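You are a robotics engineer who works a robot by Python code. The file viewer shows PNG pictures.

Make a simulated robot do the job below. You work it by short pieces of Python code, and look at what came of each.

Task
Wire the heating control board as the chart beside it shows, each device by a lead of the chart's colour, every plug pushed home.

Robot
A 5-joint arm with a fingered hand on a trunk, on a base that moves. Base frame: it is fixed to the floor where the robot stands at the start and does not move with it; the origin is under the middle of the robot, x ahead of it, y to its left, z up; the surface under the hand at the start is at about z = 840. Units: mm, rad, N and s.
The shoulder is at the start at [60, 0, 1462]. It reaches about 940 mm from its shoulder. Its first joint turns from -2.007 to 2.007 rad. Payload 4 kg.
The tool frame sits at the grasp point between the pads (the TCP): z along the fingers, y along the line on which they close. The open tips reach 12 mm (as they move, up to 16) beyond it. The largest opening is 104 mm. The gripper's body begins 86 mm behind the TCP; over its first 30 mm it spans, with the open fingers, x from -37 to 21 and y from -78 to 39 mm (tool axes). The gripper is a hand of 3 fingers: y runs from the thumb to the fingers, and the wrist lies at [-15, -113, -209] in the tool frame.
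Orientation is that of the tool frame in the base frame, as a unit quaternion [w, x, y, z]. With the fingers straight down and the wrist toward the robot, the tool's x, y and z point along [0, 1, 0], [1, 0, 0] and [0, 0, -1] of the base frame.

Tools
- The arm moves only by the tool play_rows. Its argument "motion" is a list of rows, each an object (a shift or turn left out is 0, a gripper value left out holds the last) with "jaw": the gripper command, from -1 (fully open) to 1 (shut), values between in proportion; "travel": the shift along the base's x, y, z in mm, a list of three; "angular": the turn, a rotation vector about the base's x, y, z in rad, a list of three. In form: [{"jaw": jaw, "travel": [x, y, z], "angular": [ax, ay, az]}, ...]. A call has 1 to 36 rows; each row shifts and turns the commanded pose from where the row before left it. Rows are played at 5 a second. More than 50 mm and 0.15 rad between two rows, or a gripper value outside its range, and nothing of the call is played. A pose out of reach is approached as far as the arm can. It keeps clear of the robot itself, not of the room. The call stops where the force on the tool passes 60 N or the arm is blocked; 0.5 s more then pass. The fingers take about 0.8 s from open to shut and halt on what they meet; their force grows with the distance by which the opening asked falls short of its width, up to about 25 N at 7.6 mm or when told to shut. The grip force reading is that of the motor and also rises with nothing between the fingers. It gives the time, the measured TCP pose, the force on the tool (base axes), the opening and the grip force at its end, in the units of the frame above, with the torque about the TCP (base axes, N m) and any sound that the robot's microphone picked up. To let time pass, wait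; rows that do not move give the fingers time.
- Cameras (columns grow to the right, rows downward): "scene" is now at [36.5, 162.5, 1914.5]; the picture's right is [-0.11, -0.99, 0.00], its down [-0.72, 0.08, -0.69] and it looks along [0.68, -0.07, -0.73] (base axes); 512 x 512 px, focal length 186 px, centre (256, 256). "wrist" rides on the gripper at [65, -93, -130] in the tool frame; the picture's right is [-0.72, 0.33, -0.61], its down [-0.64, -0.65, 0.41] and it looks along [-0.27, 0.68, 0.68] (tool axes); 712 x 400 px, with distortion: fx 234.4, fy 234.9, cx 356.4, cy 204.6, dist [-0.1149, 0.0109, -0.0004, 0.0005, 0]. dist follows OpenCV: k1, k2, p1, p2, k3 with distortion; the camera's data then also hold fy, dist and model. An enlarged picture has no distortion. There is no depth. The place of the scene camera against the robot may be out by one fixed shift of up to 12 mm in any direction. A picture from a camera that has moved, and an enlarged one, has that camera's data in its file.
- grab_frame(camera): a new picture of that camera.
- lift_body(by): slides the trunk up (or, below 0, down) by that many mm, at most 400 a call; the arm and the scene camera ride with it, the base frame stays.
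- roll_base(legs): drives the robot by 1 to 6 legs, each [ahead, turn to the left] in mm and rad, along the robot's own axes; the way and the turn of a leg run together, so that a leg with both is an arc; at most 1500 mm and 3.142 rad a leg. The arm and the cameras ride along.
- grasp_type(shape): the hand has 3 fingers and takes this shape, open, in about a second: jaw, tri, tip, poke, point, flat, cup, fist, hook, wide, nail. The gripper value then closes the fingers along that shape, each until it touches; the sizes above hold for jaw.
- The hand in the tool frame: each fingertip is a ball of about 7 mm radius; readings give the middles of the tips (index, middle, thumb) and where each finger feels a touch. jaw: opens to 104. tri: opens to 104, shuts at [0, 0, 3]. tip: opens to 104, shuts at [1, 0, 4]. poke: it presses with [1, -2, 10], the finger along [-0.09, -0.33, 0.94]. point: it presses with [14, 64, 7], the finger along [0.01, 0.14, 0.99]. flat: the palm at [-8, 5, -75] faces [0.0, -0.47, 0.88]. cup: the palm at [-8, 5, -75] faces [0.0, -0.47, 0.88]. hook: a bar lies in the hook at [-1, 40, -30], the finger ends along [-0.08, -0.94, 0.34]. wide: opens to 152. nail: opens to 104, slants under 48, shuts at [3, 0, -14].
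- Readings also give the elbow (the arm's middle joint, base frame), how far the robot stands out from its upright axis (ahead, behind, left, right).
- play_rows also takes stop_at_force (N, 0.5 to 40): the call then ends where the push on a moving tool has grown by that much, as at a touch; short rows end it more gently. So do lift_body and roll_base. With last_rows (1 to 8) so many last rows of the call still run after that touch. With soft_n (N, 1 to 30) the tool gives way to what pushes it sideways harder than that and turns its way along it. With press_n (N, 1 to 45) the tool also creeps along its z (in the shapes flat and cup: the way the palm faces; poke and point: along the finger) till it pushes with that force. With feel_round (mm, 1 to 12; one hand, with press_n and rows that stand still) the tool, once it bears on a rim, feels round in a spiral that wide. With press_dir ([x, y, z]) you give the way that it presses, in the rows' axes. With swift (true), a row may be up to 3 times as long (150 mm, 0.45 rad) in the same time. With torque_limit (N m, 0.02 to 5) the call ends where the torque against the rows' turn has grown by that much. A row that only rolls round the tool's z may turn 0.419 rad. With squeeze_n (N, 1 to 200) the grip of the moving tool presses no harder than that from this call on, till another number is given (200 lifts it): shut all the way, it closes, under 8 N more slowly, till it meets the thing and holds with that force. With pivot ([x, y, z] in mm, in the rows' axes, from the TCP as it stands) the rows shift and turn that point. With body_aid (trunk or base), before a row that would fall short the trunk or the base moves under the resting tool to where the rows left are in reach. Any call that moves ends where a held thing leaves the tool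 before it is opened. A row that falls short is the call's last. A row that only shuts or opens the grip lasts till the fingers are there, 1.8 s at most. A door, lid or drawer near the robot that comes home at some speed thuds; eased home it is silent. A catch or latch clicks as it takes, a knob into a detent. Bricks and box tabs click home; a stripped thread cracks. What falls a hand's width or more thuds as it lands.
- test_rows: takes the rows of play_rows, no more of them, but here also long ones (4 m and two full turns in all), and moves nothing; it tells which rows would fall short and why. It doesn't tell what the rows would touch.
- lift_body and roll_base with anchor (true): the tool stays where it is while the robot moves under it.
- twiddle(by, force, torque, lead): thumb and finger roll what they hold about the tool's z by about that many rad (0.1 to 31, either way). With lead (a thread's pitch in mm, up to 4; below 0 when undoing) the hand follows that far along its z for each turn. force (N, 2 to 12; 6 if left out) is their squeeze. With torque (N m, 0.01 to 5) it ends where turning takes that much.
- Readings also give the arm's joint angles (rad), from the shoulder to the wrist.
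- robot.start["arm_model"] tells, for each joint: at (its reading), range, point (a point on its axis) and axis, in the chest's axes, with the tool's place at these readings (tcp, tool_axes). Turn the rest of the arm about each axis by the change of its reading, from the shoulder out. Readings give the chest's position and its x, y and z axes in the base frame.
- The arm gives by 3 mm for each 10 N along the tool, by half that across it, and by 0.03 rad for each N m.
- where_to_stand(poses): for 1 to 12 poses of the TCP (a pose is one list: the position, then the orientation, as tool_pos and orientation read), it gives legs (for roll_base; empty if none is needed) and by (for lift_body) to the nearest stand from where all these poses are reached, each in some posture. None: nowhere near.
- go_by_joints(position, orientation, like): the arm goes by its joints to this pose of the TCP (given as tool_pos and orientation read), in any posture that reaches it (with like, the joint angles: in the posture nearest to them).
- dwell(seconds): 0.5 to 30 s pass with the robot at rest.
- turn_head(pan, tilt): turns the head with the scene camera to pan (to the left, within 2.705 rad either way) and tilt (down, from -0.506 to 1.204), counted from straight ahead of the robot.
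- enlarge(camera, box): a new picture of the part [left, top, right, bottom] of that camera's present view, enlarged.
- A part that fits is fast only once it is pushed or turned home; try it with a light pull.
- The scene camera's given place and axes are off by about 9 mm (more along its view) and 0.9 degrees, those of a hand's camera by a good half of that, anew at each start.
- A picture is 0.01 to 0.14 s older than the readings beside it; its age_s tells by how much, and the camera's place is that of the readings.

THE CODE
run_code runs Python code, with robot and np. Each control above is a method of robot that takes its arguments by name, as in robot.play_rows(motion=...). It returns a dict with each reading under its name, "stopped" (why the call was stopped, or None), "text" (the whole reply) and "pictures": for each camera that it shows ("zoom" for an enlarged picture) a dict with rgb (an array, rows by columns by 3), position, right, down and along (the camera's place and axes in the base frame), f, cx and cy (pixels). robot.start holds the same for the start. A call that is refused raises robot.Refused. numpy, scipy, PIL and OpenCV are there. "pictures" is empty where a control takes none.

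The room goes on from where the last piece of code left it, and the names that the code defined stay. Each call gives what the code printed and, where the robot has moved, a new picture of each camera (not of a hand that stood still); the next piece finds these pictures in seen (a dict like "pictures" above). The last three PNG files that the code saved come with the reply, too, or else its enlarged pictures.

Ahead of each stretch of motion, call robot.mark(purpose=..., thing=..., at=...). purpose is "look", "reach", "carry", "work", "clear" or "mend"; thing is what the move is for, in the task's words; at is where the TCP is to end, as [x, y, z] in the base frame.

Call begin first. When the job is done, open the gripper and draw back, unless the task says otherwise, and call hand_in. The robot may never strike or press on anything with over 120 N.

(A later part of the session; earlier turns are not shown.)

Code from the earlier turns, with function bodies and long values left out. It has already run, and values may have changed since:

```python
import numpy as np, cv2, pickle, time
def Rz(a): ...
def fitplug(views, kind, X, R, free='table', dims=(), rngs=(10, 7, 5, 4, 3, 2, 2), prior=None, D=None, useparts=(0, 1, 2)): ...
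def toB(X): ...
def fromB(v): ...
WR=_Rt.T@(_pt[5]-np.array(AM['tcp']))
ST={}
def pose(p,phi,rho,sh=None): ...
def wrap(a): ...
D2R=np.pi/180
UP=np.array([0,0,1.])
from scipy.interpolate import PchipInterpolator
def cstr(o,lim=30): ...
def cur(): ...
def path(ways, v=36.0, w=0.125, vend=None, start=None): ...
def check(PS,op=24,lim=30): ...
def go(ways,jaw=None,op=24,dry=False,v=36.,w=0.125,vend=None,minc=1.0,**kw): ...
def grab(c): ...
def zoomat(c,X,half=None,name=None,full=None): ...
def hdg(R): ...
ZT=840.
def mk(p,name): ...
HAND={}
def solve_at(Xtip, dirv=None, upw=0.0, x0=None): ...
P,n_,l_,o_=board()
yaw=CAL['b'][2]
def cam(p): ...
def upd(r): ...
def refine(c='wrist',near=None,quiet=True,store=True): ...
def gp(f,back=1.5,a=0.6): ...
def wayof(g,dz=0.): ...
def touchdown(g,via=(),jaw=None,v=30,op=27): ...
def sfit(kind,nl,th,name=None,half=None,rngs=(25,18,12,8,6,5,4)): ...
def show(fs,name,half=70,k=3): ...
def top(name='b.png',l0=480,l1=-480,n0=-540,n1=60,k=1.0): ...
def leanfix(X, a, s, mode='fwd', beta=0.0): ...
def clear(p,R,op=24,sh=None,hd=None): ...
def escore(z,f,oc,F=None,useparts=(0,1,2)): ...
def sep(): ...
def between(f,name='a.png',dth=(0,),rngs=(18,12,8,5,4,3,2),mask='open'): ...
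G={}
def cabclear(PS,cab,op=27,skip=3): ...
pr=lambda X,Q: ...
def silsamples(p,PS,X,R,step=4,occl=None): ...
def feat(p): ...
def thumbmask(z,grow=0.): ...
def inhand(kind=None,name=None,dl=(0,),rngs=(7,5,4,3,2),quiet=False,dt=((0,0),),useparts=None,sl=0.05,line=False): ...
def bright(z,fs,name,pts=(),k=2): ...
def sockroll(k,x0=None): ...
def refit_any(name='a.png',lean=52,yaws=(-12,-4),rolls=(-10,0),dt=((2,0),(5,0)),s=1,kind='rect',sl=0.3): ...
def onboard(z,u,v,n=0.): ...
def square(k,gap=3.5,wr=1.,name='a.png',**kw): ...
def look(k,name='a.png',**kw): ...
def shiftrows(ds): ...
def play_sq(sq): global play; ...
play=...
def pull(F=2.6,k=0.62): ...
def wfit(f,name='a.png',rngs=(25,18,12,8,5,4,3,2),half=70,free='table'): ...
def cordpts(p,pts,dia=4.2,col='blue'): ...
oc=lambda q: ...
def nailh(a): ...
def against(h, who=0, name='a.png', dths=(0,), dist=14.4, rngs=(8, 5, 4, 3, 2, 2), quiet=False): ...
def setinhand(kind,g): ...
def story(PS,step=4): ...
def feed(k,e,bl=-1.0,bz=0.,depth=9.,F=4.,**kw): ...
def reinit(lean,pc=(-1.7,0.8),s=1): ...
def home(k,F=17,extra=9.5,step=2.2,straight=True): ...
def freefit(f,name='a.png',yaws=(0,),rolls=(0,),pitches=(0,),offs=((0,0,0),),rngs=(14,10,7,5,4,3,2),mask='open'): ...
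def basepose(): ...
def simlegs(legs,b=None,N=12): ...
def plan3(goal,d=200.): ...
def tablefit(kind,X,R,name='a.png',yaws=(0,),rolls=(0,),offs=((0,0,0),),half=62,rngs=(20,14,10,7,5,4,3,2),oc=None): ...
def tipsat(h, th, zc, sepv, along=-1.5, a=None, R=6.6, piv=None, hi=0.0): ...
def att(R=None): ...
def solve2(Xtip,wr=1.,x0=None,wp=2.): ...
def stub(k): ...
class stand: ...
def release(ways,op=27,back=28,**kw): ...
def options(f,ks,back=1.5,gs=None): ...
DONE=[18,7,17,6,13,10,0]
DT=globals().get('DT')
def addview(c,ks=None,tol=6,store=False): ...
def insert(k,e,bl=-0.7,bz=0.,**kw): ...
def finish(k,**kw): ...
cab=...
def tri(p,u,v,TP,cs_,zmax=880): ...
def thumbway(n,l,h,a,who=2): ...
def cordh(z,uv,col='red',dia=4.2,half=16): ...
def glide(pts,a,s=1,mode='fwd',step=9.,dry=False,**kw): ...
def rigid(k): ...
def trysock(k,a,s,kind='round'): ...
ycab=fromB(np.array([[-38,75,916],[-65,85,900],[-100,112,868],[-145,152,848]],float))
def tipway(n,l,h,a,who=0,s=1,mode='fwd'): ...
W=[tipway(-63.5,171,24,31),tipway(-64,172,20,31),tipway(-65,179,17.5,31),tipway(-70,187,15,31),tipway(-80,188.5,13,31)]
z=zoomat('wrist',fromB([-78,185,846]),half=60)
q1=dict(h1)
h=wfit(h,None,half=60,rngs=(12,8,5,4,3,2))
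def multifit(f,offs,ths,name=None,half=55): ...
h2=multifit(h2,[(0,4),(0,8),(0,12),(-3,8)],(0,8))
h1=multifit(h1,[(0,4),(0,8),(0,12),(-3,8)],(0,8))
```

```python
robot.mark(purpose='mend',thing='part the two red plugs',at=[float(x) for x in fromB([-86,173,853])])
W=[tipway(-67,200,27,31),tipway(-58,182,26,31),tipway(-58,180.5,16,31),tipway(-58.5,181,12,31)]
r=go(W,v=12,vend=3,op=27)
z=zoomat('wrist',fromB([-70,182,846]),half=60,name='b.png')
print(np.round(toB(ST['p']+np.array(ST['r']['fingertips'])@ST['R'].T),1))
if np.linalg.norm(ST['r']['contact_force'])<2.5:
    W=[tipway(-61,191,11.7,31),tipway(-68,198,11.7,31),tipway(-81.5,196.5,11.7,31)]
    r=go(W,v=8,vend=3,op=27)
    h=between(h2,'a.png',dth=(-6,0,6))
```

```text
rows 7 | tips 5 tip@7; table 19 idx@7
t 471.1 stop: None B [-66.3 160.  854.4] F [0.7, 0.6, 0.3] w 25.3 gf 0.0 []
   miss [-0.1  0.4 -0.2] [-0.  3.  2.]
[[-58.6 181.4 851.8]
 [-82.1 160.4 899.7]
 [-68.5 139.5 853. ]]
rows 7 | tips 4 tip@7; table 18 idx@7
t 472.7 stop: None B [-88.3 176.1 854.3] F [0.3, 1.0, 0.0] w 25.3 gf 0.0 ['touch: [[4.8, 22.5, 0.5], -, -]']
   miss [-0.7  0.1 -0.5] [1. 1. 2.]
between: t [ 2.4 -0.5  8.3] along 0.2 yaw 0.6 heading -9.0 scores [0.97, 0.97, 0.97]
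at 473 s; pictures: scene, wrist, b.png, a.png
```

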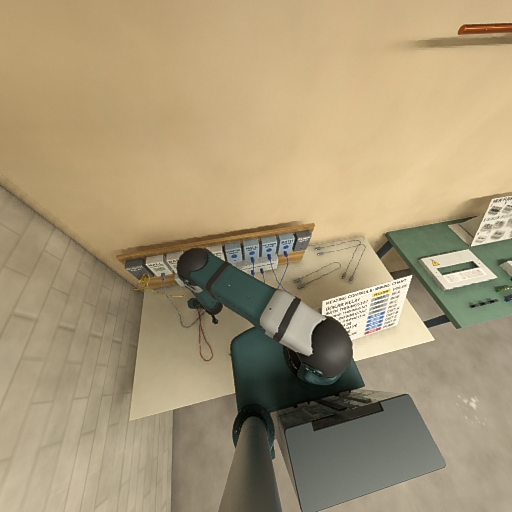

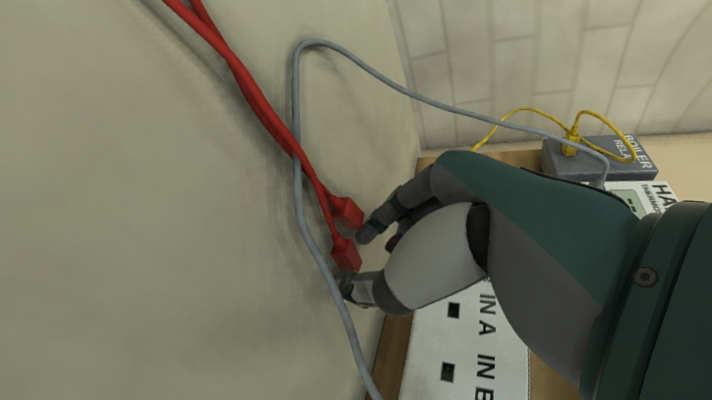

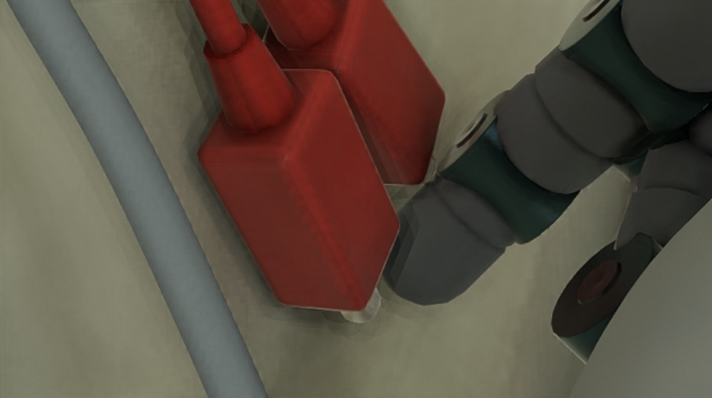

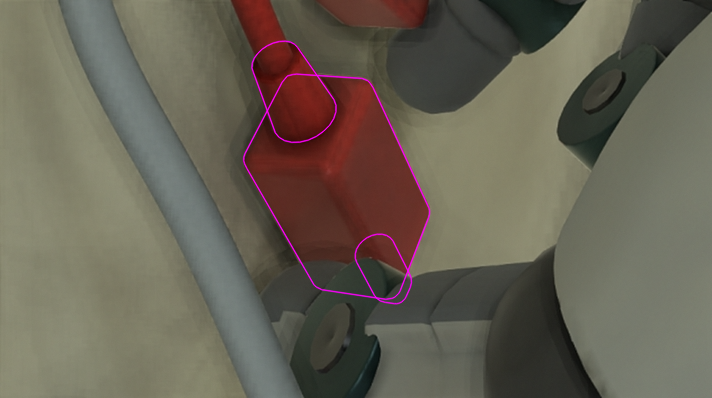

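```python
robot.mark(purpose='reach',thing='upper plug of the red lead',at=[float(x) for x in ST['p']])
r=play([{'travel':[0,0,-1.0]}]*3,stop_at_force=2.0)
r=play([{'jaw':1.0},{},{}],squeeze_n=200)
HAND['kind']='round';reinit(31,pc=(-0.5,1.7));inhand(name='a.png',dt=DT,dl=(-6,0,6));print(ST['r']['fingertips'])
```

```text
t 474.1 stop: stopped in row 3: the force on the tool changed by as much as was asked; the commanded pose now lies on the row's line, as far along as the tool got B [-86.8 176.4 854.1] F [0.3, -0.1, 0.6] w 25.4 gf 0.0 ['touch: [[6.3, 25.0, 1.1], -, -]']
t 476.0 stop: None B [-88.7 174.6 853.2] F [1.1, 0.5, -0.4] w 9.4 gf 24.7 ['mean force: [0.23, 0.05, -0.02]', 'touch: [[-0.5, 8.9, 4.1], -, [0.5, -6.0, 2.7]]']
inhand t [3.  1.1 3.5] pinch at [2.2 0.5] lean 31.4 yaw -0.3 roll 5.3 off line -0.0 0.6 sep 23.7 scores [0.31, 0.28, 0.31, 0.93, 0.21, 0.93, 0.67, 0.94, 0.93, 0.25, 0.93, 0.76, 0.94, 0.73, 0.53]
[[1.3, 12.7, 5.0], [-8.0, -1.7, -55.4], [0.4, -10.9, 3.3]]
at 476 s; pictures: scene, wrist, a.png
```

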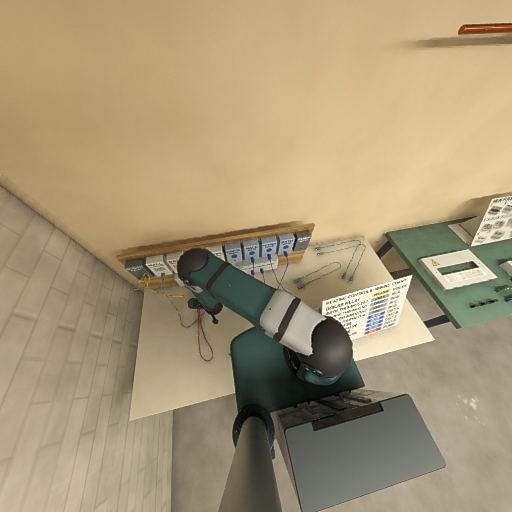

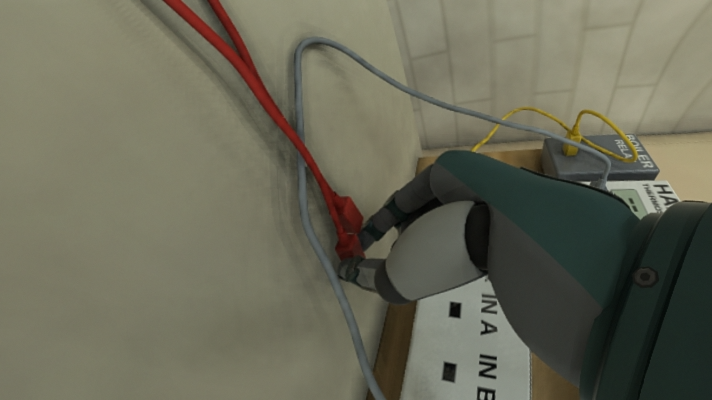

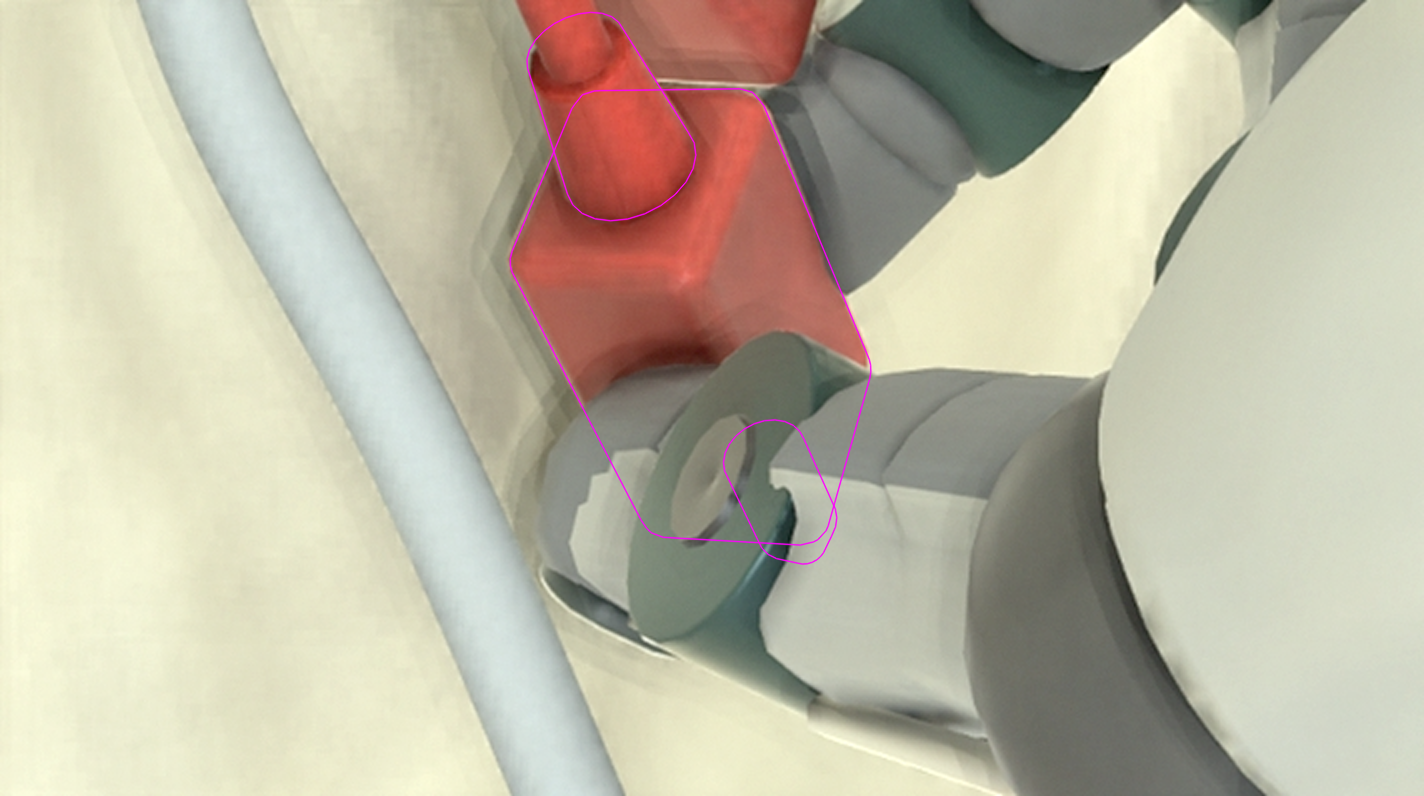

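```python
c=cur()
W=[c+[0,0,70,0.1,0],np.r_[fromB([-170,40,975]),1.25,-0.7],np.r_[fromB([-205,-130,985]),1.72,-0.9],np.r_[fromB([-195,-300,985]),1.65,-1.2],np.r_[fromB([-170,-440,985]),1.45,-1.3]]
PS=go(W,op=14,dry=True,v=36);story(PS,3);print(cabclear(PS,cab,14),cabclear(PS,stub(7),14),cabclear(PS,stub(8),14),cabclear(PS,ycab,14),cabclear(PS,stub(15),14))
for p_,R_ in PS[::3]: print(np.round(toB(p_+R_@[65,-93,-130])),np.round(toB(p_+R_@WR)))
x=np.r_[fromB([-150,-570,985]),1.3,-1.3];print(cstr(clear(x[:3],pose(x[:3],*x[3:]),14),80))
```

```text
rows 23 | tips 19 tip@1; joint 28 [ 0.    0.88  2.28  0.11 -1.06]@15
[-88. 175. 854.] hd -10 pitch -0 roll -5
[-90. 173. 931.] hd -10 pitch -4 roll -11
[-146.   91.  966.] hd -18 pitch -13 roll -22
[-182.   -6.  979.] hd -30 pitch -21 roll -37
[-202. -108.  985.] hd -43 pitch -28 roll -55
[-204. -215.  985.] hd -53 pitch -29 roll -53
[-193. -321.  985.] hd -63 pitch -27 roll -49
[-177. -410.  985.] hd -69 pitch -21 roll -44
(np.float64(42.5), 'mid', 13) (np.float64(55.3), 'palm', 17) (np.float64(45.6), 'palm', 19) (np.float64(67.5), 'tip', 3) (np.float64(118.9), 'tip', 9)
[-225.  104.  932.] [-201.   79. 1041.]
[-219.  110. 1026.] [-185.   94. 1135.]
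[-258.   56. 1093.] [-205.   52. 1194.]
[-265.   -2. 1131.] [-191.    2. 1218.]
[-242.  -75. 1150.] [-147.  -69. 1213.]
[-238. -179. 1150.] [-144. -192. 1215.]
[-230. -279. 1148.] [-144. -309. 1218.]
[-225. -353. 1140.] [-153. -390. 1221.]
chart 65 cam; joint 72 [ 0.82  0.97  1.84  0.06 -1.3 ]
at 476 s; pictures: none, as the robot has not moved
```

```python
robot.mark(purpose='carry',thing='red plug to the pump relay, drawing its lead out from under the grey cord',at=[float(v) for v in W[-1][:3]])
W[-1]=np.r_[fromB([-180,-390,985]),1.52,-1.27]
r=go(W,op=14,v=36)
inhand(name=None)
refine('scene');im=top('b.png',l0=360,l1=-440,n0=-400,n1=40,k=1.6)
```

```text
rows 22 | tips 18 tip@1; joint 28 [-0.04  0.88  2.28  0.11 -1.04]@15
t 480.8 stop: None B [-180.4 -389.2  985.5] F [-0.2, 0.1, -0.7] w 9.3 gf 24.8 ['touch: [[-0.7, 9.1, 4.1], -, [0.3, -5.8, 2.8]]']
   miss [-0.2  0.6  0.7] [-0. -0. -1.]
inhand t [2.3 1.8 4. ] pinch at [1.4 0.4] lean 28.4 yaw -1.9 roll 4.6 off line -2.2 0.3 sep 22.4 scores [0.94]
scene refined by [2, 3, 4, 5, 9, 11, 12, 14, 16, 19] [ 0.1 -0.1 -0.2] [ 0.2  0.2 -0. ] res 0.07
at 482 s; pictures: scene, wrist, b.png
```

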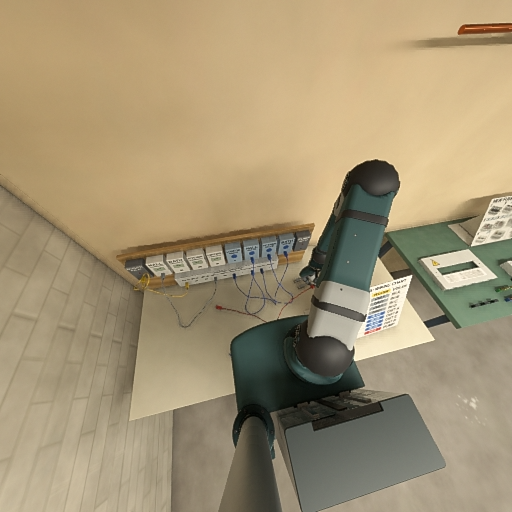

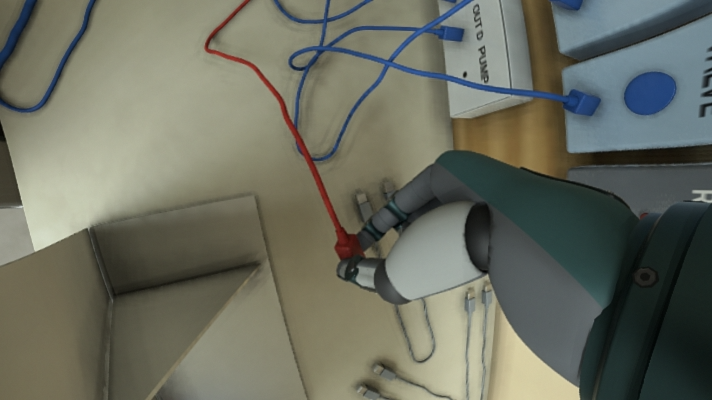

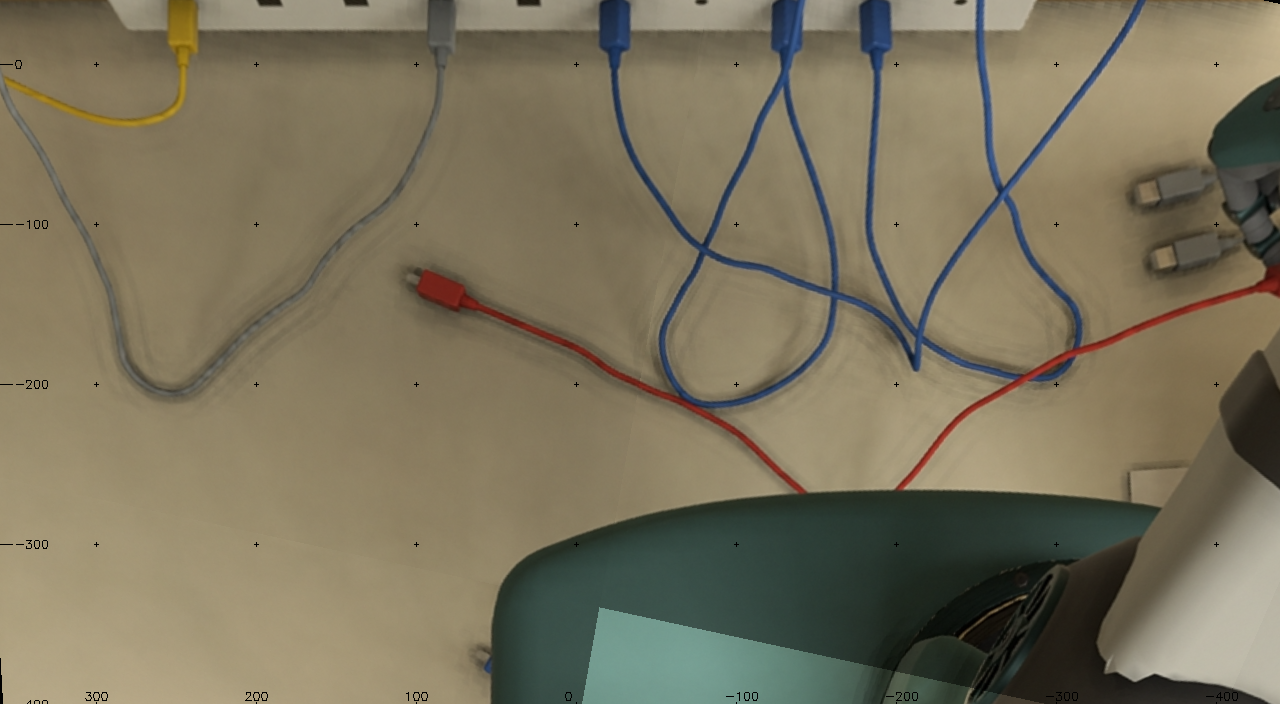

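```python
inhand(dt=DT,dl=(-4,0,4))
x,R=solve_at(P[9]-n_*6+UP*1.5,x0=np.r_[P[9]-n_*30,1.14,-2.26]);xm=x.copy();xm[:3]-=n_*32
x2,R2=solve_at(P[9]+n_*10,x0=x);print(np.round(x[3:],2),cstr(clear(x2[:3],R2,14)),cabclear([(x2[:3],R2)],rigid(8),14,0),cabclear([(x2[:3],R2)],rigid(8),27,0))
w1=np.r_[fromB([-130,-392,1025]),1.35,-1.85]
PS=go([w1,xm,x],op=14,dry=True);print(cabclear(PS,stub(8),14))
robot.mark(purpose='carry',thing='red plug to the pump relay',at=[float(v) for v in x[:3]])
r=go([w1,xm,x],op=14,v=30,vend=3)
e=look(9,dt=DT,dl=(-4,0,4))
```

```text
inhand t [2.5 1.8 4.1] pinch at [1.6 0.6] lean 28.4 yaw -3.2 roll 3.5 off line -3.5 -0.7 sep 22.4 scores [0.94, 0.91, 0.76, 0.94, 0.73, 0.94, 0.91, 0.85, 0.91, 0.94, 0.91, 0.78, 0.94, 0.58, 0.91]
[ 1.2  -2.28] dev 4 tip (np.float64(17.0), 'mid', 0) (np.float64(17.0), 'mid', 0)
rows 14 | dev 20 tip@14; joint 25 [ 0.39  0.71  2.31 -0.22 -2.17]@10
(np.float64(19.9), 'mid', 14)
rows 15 | dev 20 tip@15; joint 26 [ 0.39  0.72  2.31 -0.22 -2.17]@10
t 485.0 stop: None B [ -28.8 -375.5 1050.9] F [-0.8, 0.4, -0.2] w 9.2 gf 24.7 ['touch: [[0.8, 8.6, 3.3], -, [1.3, -6.3, 2.2]]']
   miss [ 0.3  0.2 -1.1] [ 3.  3. -6.]
wrist refined by [3, 4, 5, 11, 14, 19] [-0.2 -0.9  0.5] [ 0.2 -0.7  1.8] res 0.15
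inhand t [3.4 0.7 3.7] pinch at [1.8 1.3] lean 28.0 yaw -4.7 roll 3.5 off line -0.9 -0.6 sep 23.1 scores [0.9, 0.72, 0.88, 0.89, 0.7, 0.89, 0.78, 0.9, 0.89, 0.9, 0.88, 0.47, 0.9, 0.74, 0.89]
tip-socket n,l,z [-6.64 -1.13  1.76] | yaw,pitch,roll [ -1.1   1.3 -52.1]
at 485 s; pictures: scene, wrist, a.png
```

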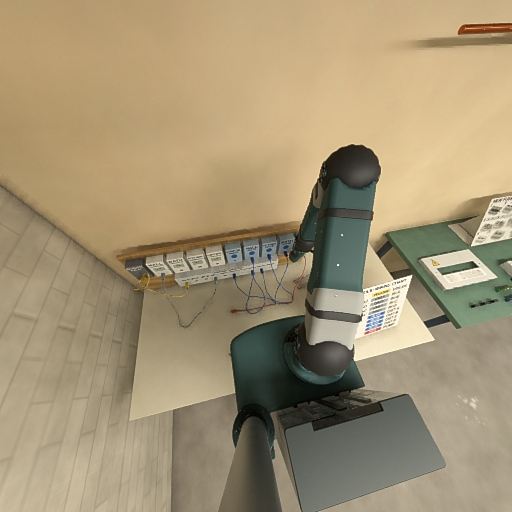

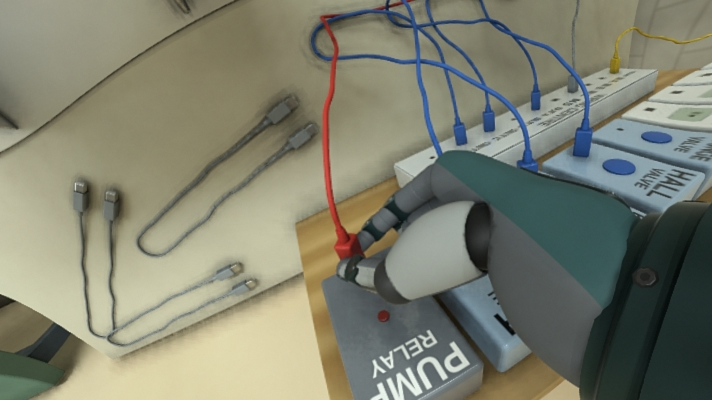

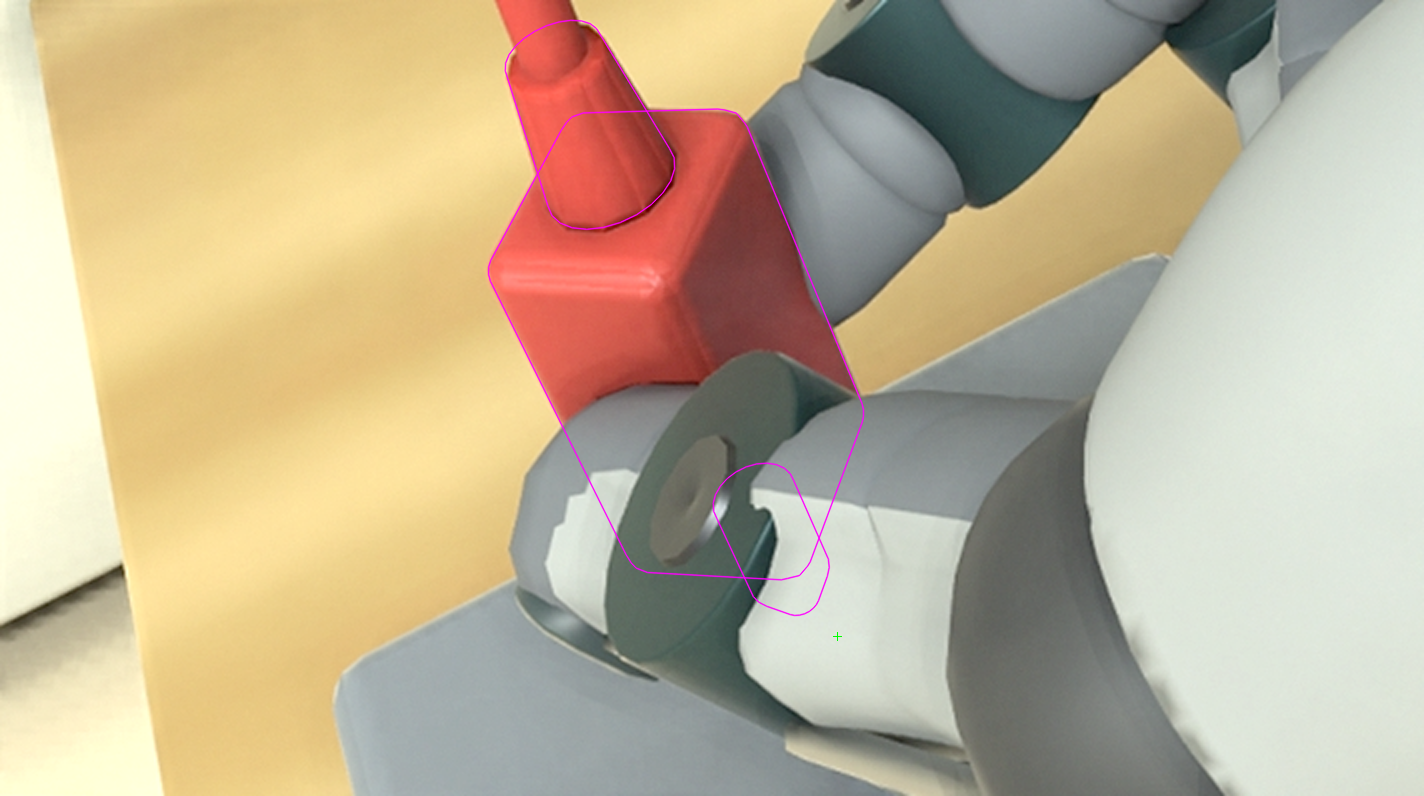

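```python
e=insert(9,e,bl=-0.4,bz=2.0,dt=DT)
```

```text
t 486.5 stop: None B [ -20.8 -374.7 1050.6] F [-3.1, 0.6, 0.1] w 9.2 gf 25.6 ['touch: [[0.5, 8.8, 3.5], -, [1.5, -6.0, 2.2]]']
wrist refined by [3, 4, 5, 14, 16, 19] [ 0.  -1.  -0.2] [ 0.8 -1.   1.2] res 0.13
inhand t [3.3 0.6 3.2] pinch at [2.  0.7] lean 28.1 yaw -3.2 roll 4.8 off line 0.7 0.7 sep 23.1 scores [0.91, 0.88, 0.7, 0.92, 0.88]
tip-socket n,l,z [1.76 0.1  2.63] | yaw,pitch,roll [  0.4   0.1 -53.4]
NOT ENTERED
at 486 s; pictures: scene, wrist, a.png
```

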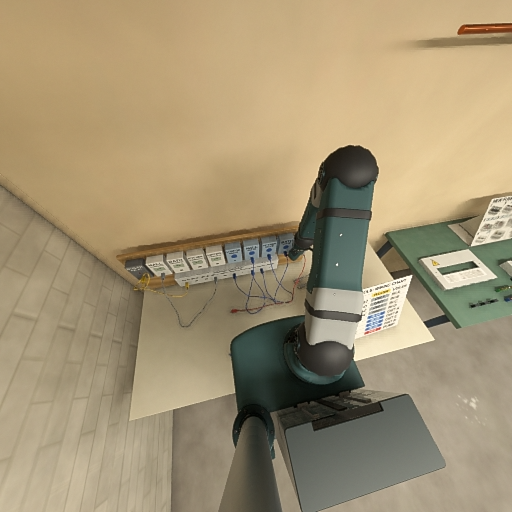

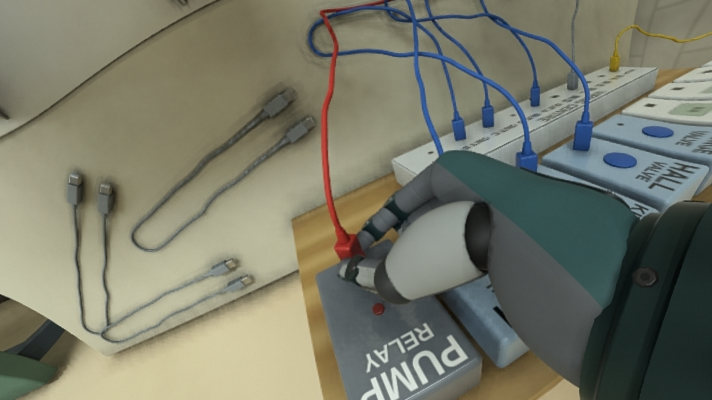

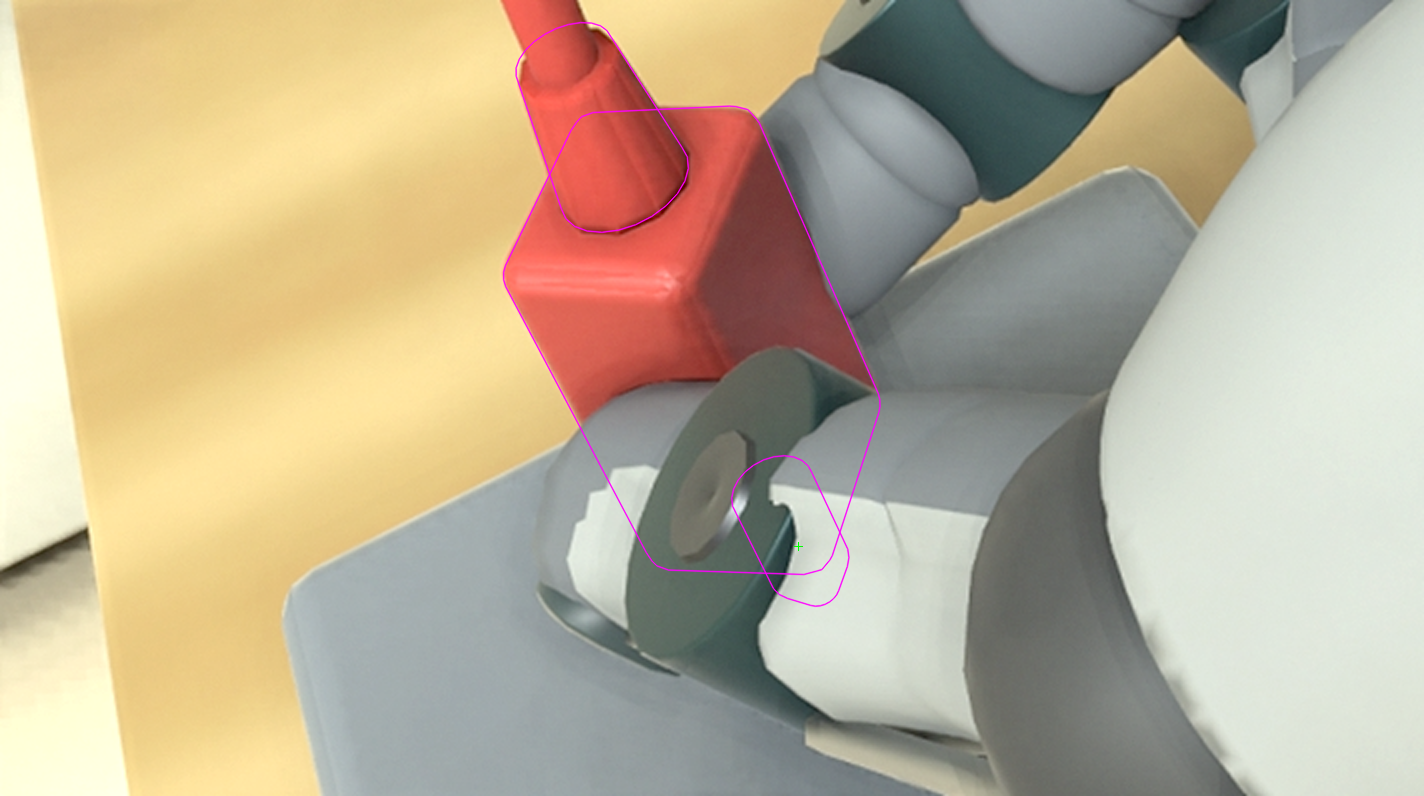

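```python
def pull(F=3.5,k=0.7):
    f=-np.array(ST['r']['contact_force'])@n_;d=(max(f,0)+F)*k
    return play(shiftrows([-n_*d/2,-n_*d])+[{},{}])
e=finish(9,dt=DT)
```

```text
t 488.2 stop: None B [ -11.5 -374.  1051.4] F [-14.3, -0.8, -3.9] w 9.3 gf 25.3 ['touch: [[0.4, 8.9, 3.7], -, [1.7, -6.4, 3.1]]', 'heard: snap']
wrist refined by [3, 4, 5, 11, 14, 16, 19] [ 0.4 -0.9 -0.3] [ 1.4 -0.1 -0.9] res 0.22
inhand t [5.1 2.  3.5] pinch at [2.9 1.7] lean 33.0 yaw -2.1 roll 2.1 off line 1.7 -1.1 sep 23.0 scores [0.88, 0.67, 0.87, 0.89, 0.87]
tip-socket n,l,z [ 9.09 -0.12 -0.63] | yaw,pitch,roll [ -2.1  -4.1 -50.9]
t 489.1 stop: None B [ -14.7 -374.  1051.7] F [2.4, 1.4, -3.6] w 9.3 gf 25.2 ['mean force: [2.6, 0.57, -4.29]', 'touch: [[0.2, 8.9, 3.9], -, [-0.1, -6.5, 3.3]]']
wrist refined by [3, 4, 5, 11, 14, 16, 19] [-0.8 -0.  -0.5] [ 1.8 -0.3  2.7] res 0.33
inhand t [2.4 1.7 4.2] pinch at [1.2 1.6] lean 27.8 yaw -2.4 roll 4.1 off line -4.2 2.0 sep 22.8 scores [0.91, 0.89, 0.46, 0.92, 0.41]
tip-socket n,l,z [9.17 0.19 1.8 ] | yaw,pitch,roll [  1.6  -0.3 -52.9]
SNAPPED
at 489 s; pictures: scene, wrist, a.png
```

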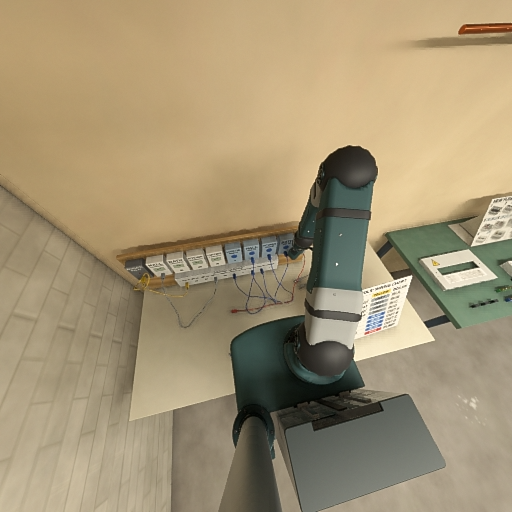

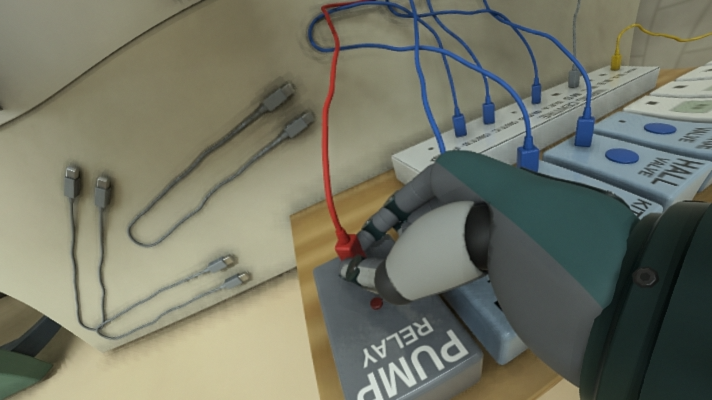

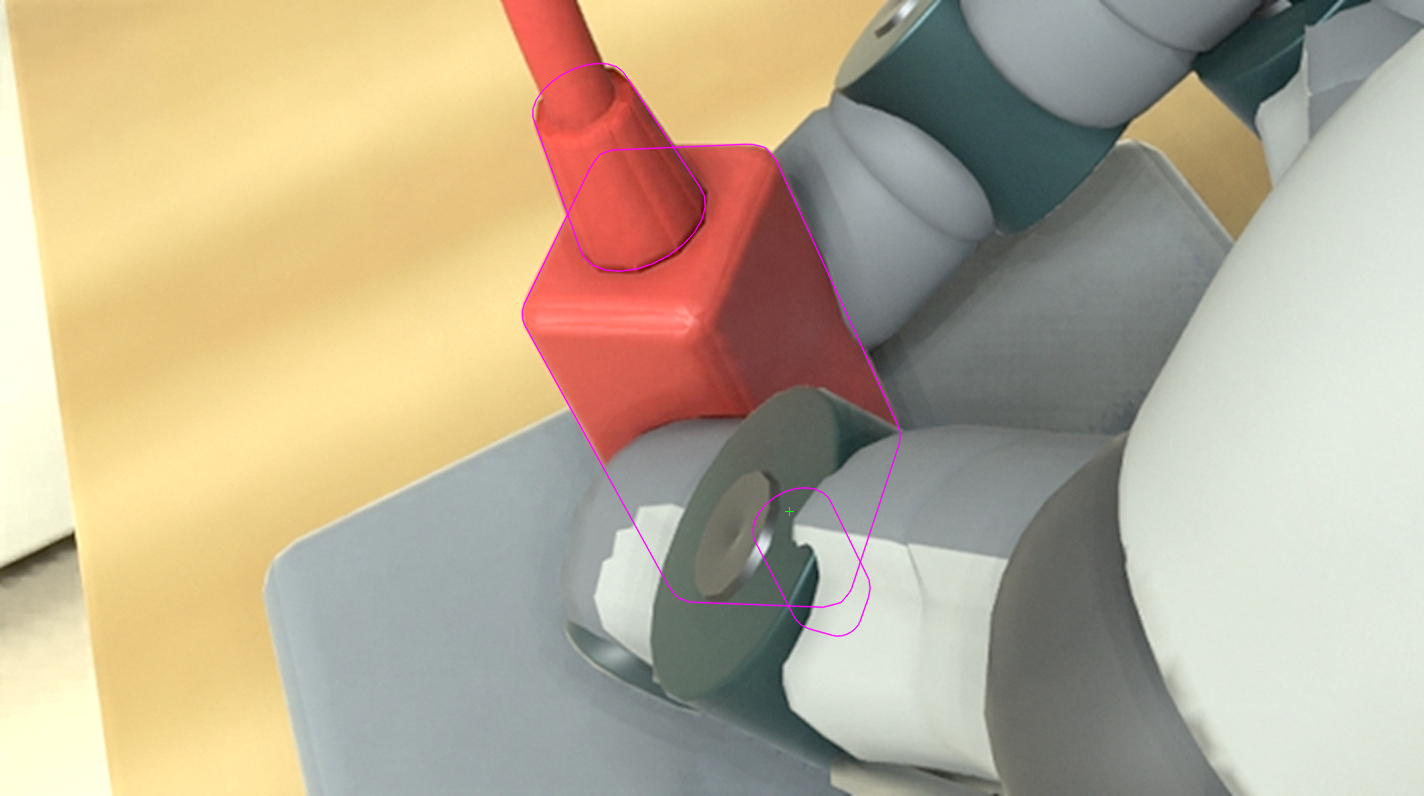

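```python
DONE.append(9)
refine('scene');im=top('b.png',l0=200,l1=-440,n0=-400,n1=40,k=1.8)
f1=sfit('round',(-166,-3),72);show([f1],'a.png')
print(G.keys() if isinstance(G,dict) else G)
options(f1,[19],gs=[leanfix(gp(f1),a*D2R,-1) for a in (33,40,48,55)])
```

```text
scene refined by [2, 3, 4, 5, 11, 12, 14, 16, 19] [-0.2 -0.1 -0. ] [ 0.2 -0.   0.2] res 0.07
round [-164.8   -2.9] heading 58.6 good 0.75
dict_keys(['g2a', 'g2b', 'g3a', 'g3b', 'g4a', 'g4b'])
(R fwd a=33 m=0.43) hd 80 pick: tips 4 tip phi,rho [0.73 0.82]
      PUMP [1.11 1.76] roll 37 dev 12 cam; wc 8 tip {'KITCHEN VALVE': (np.float64(3.2), 'palm'), 'BATH VALVE': (np.float64(-15.4), 'palm')}
(R fwd a=40 m=0.46) hd 75 pick: tips 4 tip phi,rho [0.66 0.95]
      PUMP [1.02 1.86] roll 39 wc 8 tip {'KITCHEN VALVE': (np.float64(-1.4), 'thb'), 'BATH VALVE': (np.float64(-15.5), 'palm')}
(R fwd a=48 m=0.35) hd 71 pick: tips 4 tip phi,rho [0.56 1.07]
      PUMP [0.93 1.97] roll 42 wc 8 tip {'KITCHEN VALVE': (np.float64(-5.6), 'thb'), 'BATH VALVE': (np.float64(-10.7), 'palm')}
(R fwd a=55 m=0.25) hd 68 pick: tips 4 tip; table 11 mid phi,rho [0.48 1.17]
      PUMP [0.85 2.09] roll 46 wc 8 tip {'KITCHEN VALVE': (np.float64(-7.6), 'thb'), 'BATH VALVE': (np.float64(-4.4), 'palm')}
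at 489 s; pictures: b.png, a.png
```

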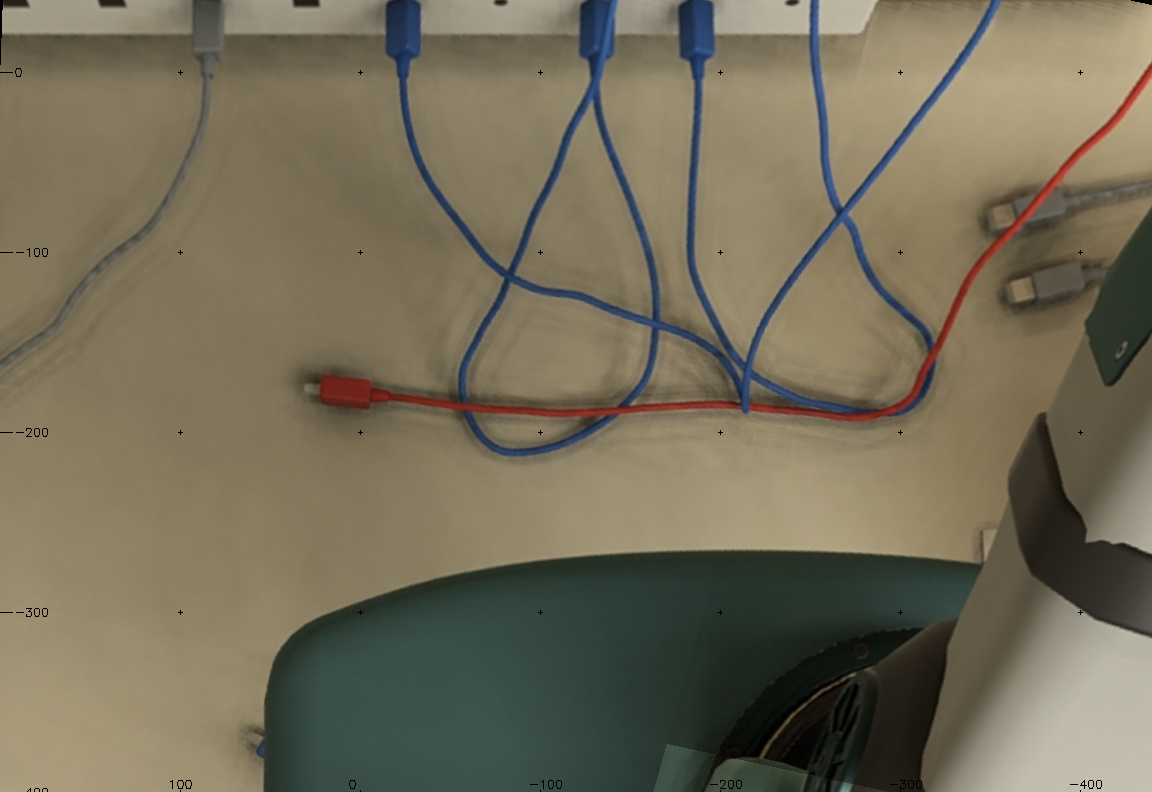

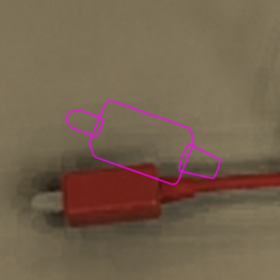

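```python
f1=sfit('round',(-178,8),86);show([f1],'a.png')
cs_=cam(grab('scene'))[0];wp=grab('wrist')
def topline(uv,l0,n1,k):
    uv=np.array(uv,float);tp=np.c_[n1-uv[:,1]/k,l0-uv[:,0]/k];f_=PchipInterpolator(range(len(tp)),tp);return fromB(np.c_[f_(np.linspace(0,len(tp)-1,400)),np.full(400,ZT)])
TK=topline([(815,-60),(815,0),(817,80),(824,160),(840,210),(860,255),(895,300),(928,335),(932,370)],200,40,1.8)
TB=topline([(1020,-50),(995,0),(950,75),(900,140),(845,210),(790,280),(755,330),(746,380),(745,410)],200,40,1.8)
for nm_,T_,L_ in (('kitchen',TK,[(520,130),(497,96),(460,72),(420,59),(380,50),(335,50)]),('bath',TB,[(438,148),(428,112),(421,70),(417,35),(409,5)])):
    o=[tri(wp,u,v,T_,cs_,1060) for u,v in L_];print(nm_,[(round(b[0],1),np.round(toB(b[1])).astype(int).tolist()) for b in o])
for k_,f in G.items(): print(k_,np.round(toB(f['X']),1),round(np.degrees(wrap(hdg(f['R'])-yaw)),1))
```

```text
round [-178.4    8.1] heading 83.7 good 0.56
kitchen [(np.float64(0.2), [-42, -209, 1037]), (np.float64(0.2), [-70, -214, 1018]), (np.float64(0.2), [-93, -223, 985]), (np.float64(0.0), [-111, -237, 947]), (np.float64(0.3), [-130, -261, 912]), (np.float64(0.0), [-147, -297, 873])]
bath [(np.float64(0.1), [-59, -293, 1040]), (np.float64(0.2), [-79, -282, 1017]), (np.float64(0.2), [-105, -260, 983]), (np.float64(0.1), [-133, -235, 947]), (np.float64(0.0), [-167, -208, 900])]
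g2a [ -78.1 -370.2  846.4] 103.9
g2b [-117.9 -383.6  846.4] 102.8
g3a [ 105.4 -576.8  846.4] 93.7
g3b [  63.5 -577.9  846.4] 94.4
g4a [-103.6 -648.2  846.4] 132.9
g4b [-136.7 -674.7  846.4] 132.8
at 489 s; pictures: a.png
```

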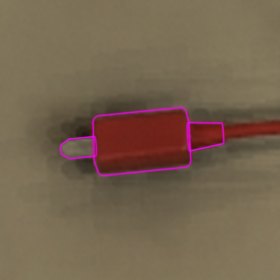

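```python
kcab=fromB(np.array([[-38,-210,1046],[-70,-214,1018],[-93,-223,985],[-111,-237,947],[-130,-261,912],[-147,-297,873]],float))
bcab=fromB(np.array([[-38,-294,1046],[-59,-293,1040],[-79,-282,1017],[-105,-260,983],[-133,-235,947],[-167,-208,900],[-195,-210,870]],float))
rcab=fromB(np.array([[-38,-378,1046],[-65,-375,1030],[-95,-355,980],[-135,-330,910],[-180,-305,850]],float))
g=leanfix(gp(f1),38*D2R,-1);print('suited',np.degrees(wrap(g['th']-yaw)))
c=cur();w1=np.r_[fromB([-125,-330,1125]),1.3,-1.7];w2=np.r_[fromB([-190,-130,1060]),1.55,-0.3];w25=np.r_[fromB([-178,-10,950]),0.95,0.6];w3=wayof(g,30)
b=c.copy();b[:3]+=-ST['R'][:,2]*28
PS=path([b,w1,w2,w25,w3]);cl=check(PS,27);print([cabclear(PS,q) for q in (cab,kcab,bcab,rcab,rigid(8),ycab)])
```

```text
suited 79.23698096032123
rows 28 | dev 10 tip@1; joint 8 [ 0.13  0.4   2.49  0.12 -1.06]@11; trunk 14 wrist@27
[(np.float64(15.8), 'mid', 28), (np.float64(97.2), 'mid', 3), (np.float64(44.0), 'idx', 3), (np.float64(52.3), 'tip', 3), (np.float64(47.1), 'idx', 3), (np.float64(114.4), 'tip', 27)]
at 489 s; pictures: none, as the robot has not moved
```

```python
robot.mark(purpose='reach',thing='other plug of the red lead',at=[float(x) for x in g['p']])
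r=release([w1,w2,w25,wayof(g,18)],op=27,vend=4)
ST['wf']=grab('wrist');refine('wrist');h=between(f1,'a.png',dth=(-6,0,6))
```

```text
rows 29 | dev 10 tip@1; tips 21 tip@29; joint 8 [ 0.14  0.4   2.49  0.11 -1.08]@11; trunk 16 wrist@27
t 497.2 stop: None B [-181.4    3.6  871.7] F [-0.5, -0.9, -1.0] w 28.2 gf 0.1 []
   miss [-2.7 -0.1  0.1]
wrist refined by [11, 12, 14, 16, 19] [-0.2 -0.7 -0.1] [-0.2  0.4  0.7] res 0.06
between: t [-12.5   3.5  22.5] along 1.2 yaw -4.4 heading 83.7 scores [0.86, 0.86, 0.86]
at 497 s; pictures: scene, wrist, a.png
```

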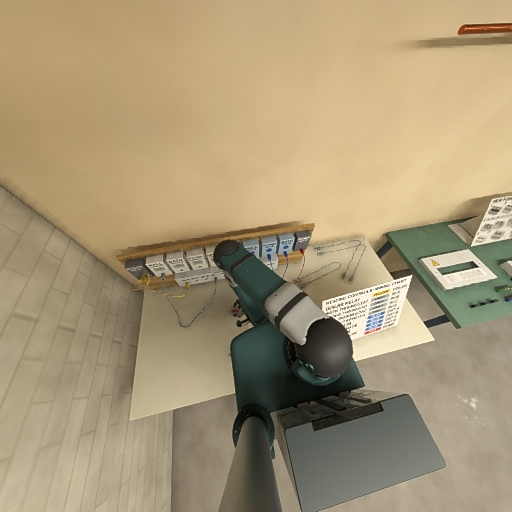

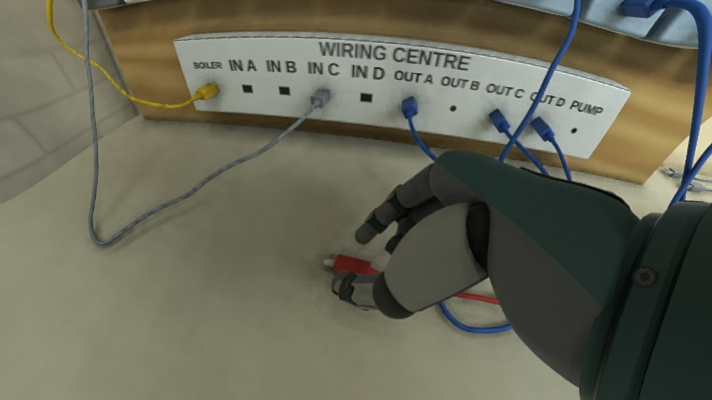

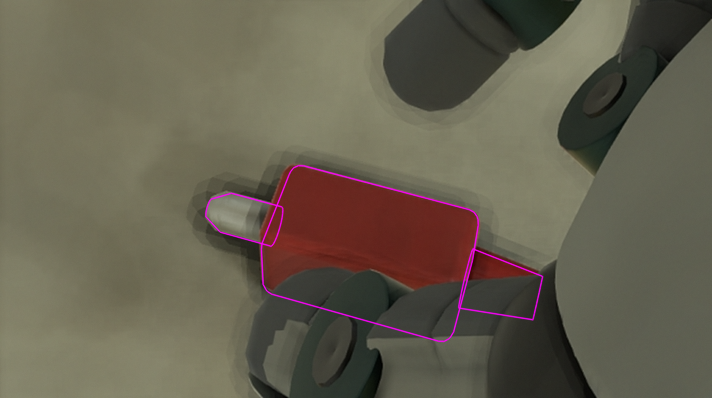

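```python
g=leanfix(gp(h),37*D2R,-1)
r=touchdown(g,v=14)
h=between(h,None)
hh=tablefit('round',h['X'],h['R'],'a.png',rolls=(0,-20,20,90))
```

```text
rows 3 | tips 6 tip@3; table 21 thb@3; trunk 27 fore@1
t 498.1 stop: None B [-176.4    4.2  854.4] F [0.8, -0.6, 0.2] w 28.2 gf 0.0 []
   miss [ 2.3  0.2 -1. ] [ 7. -1. -5.]
t 499.4 stop: stopped in row 4: the force on the tool changed by as much as was asked; the commanded pose now lies on the row's line, as far along as the tool got B [-179.     4.2  854.2] F [-0.4, -0.8, 0.6] w 28.3 gf 0.1 ['touch: [-, -, [-6.3, -23.3, 10.7]]']
between: t [-2.  -0.4  7.9] along 0.8 yaw -4.5 heading 83.9 scores [0.87]
[0.95, 0.94, 0.94, 0.87] at [-180.3    7.2  850. ] hd 84.4 pitch 0.5 roll 87.1
at 499 s; pictures: scene, wrist, a.png
```

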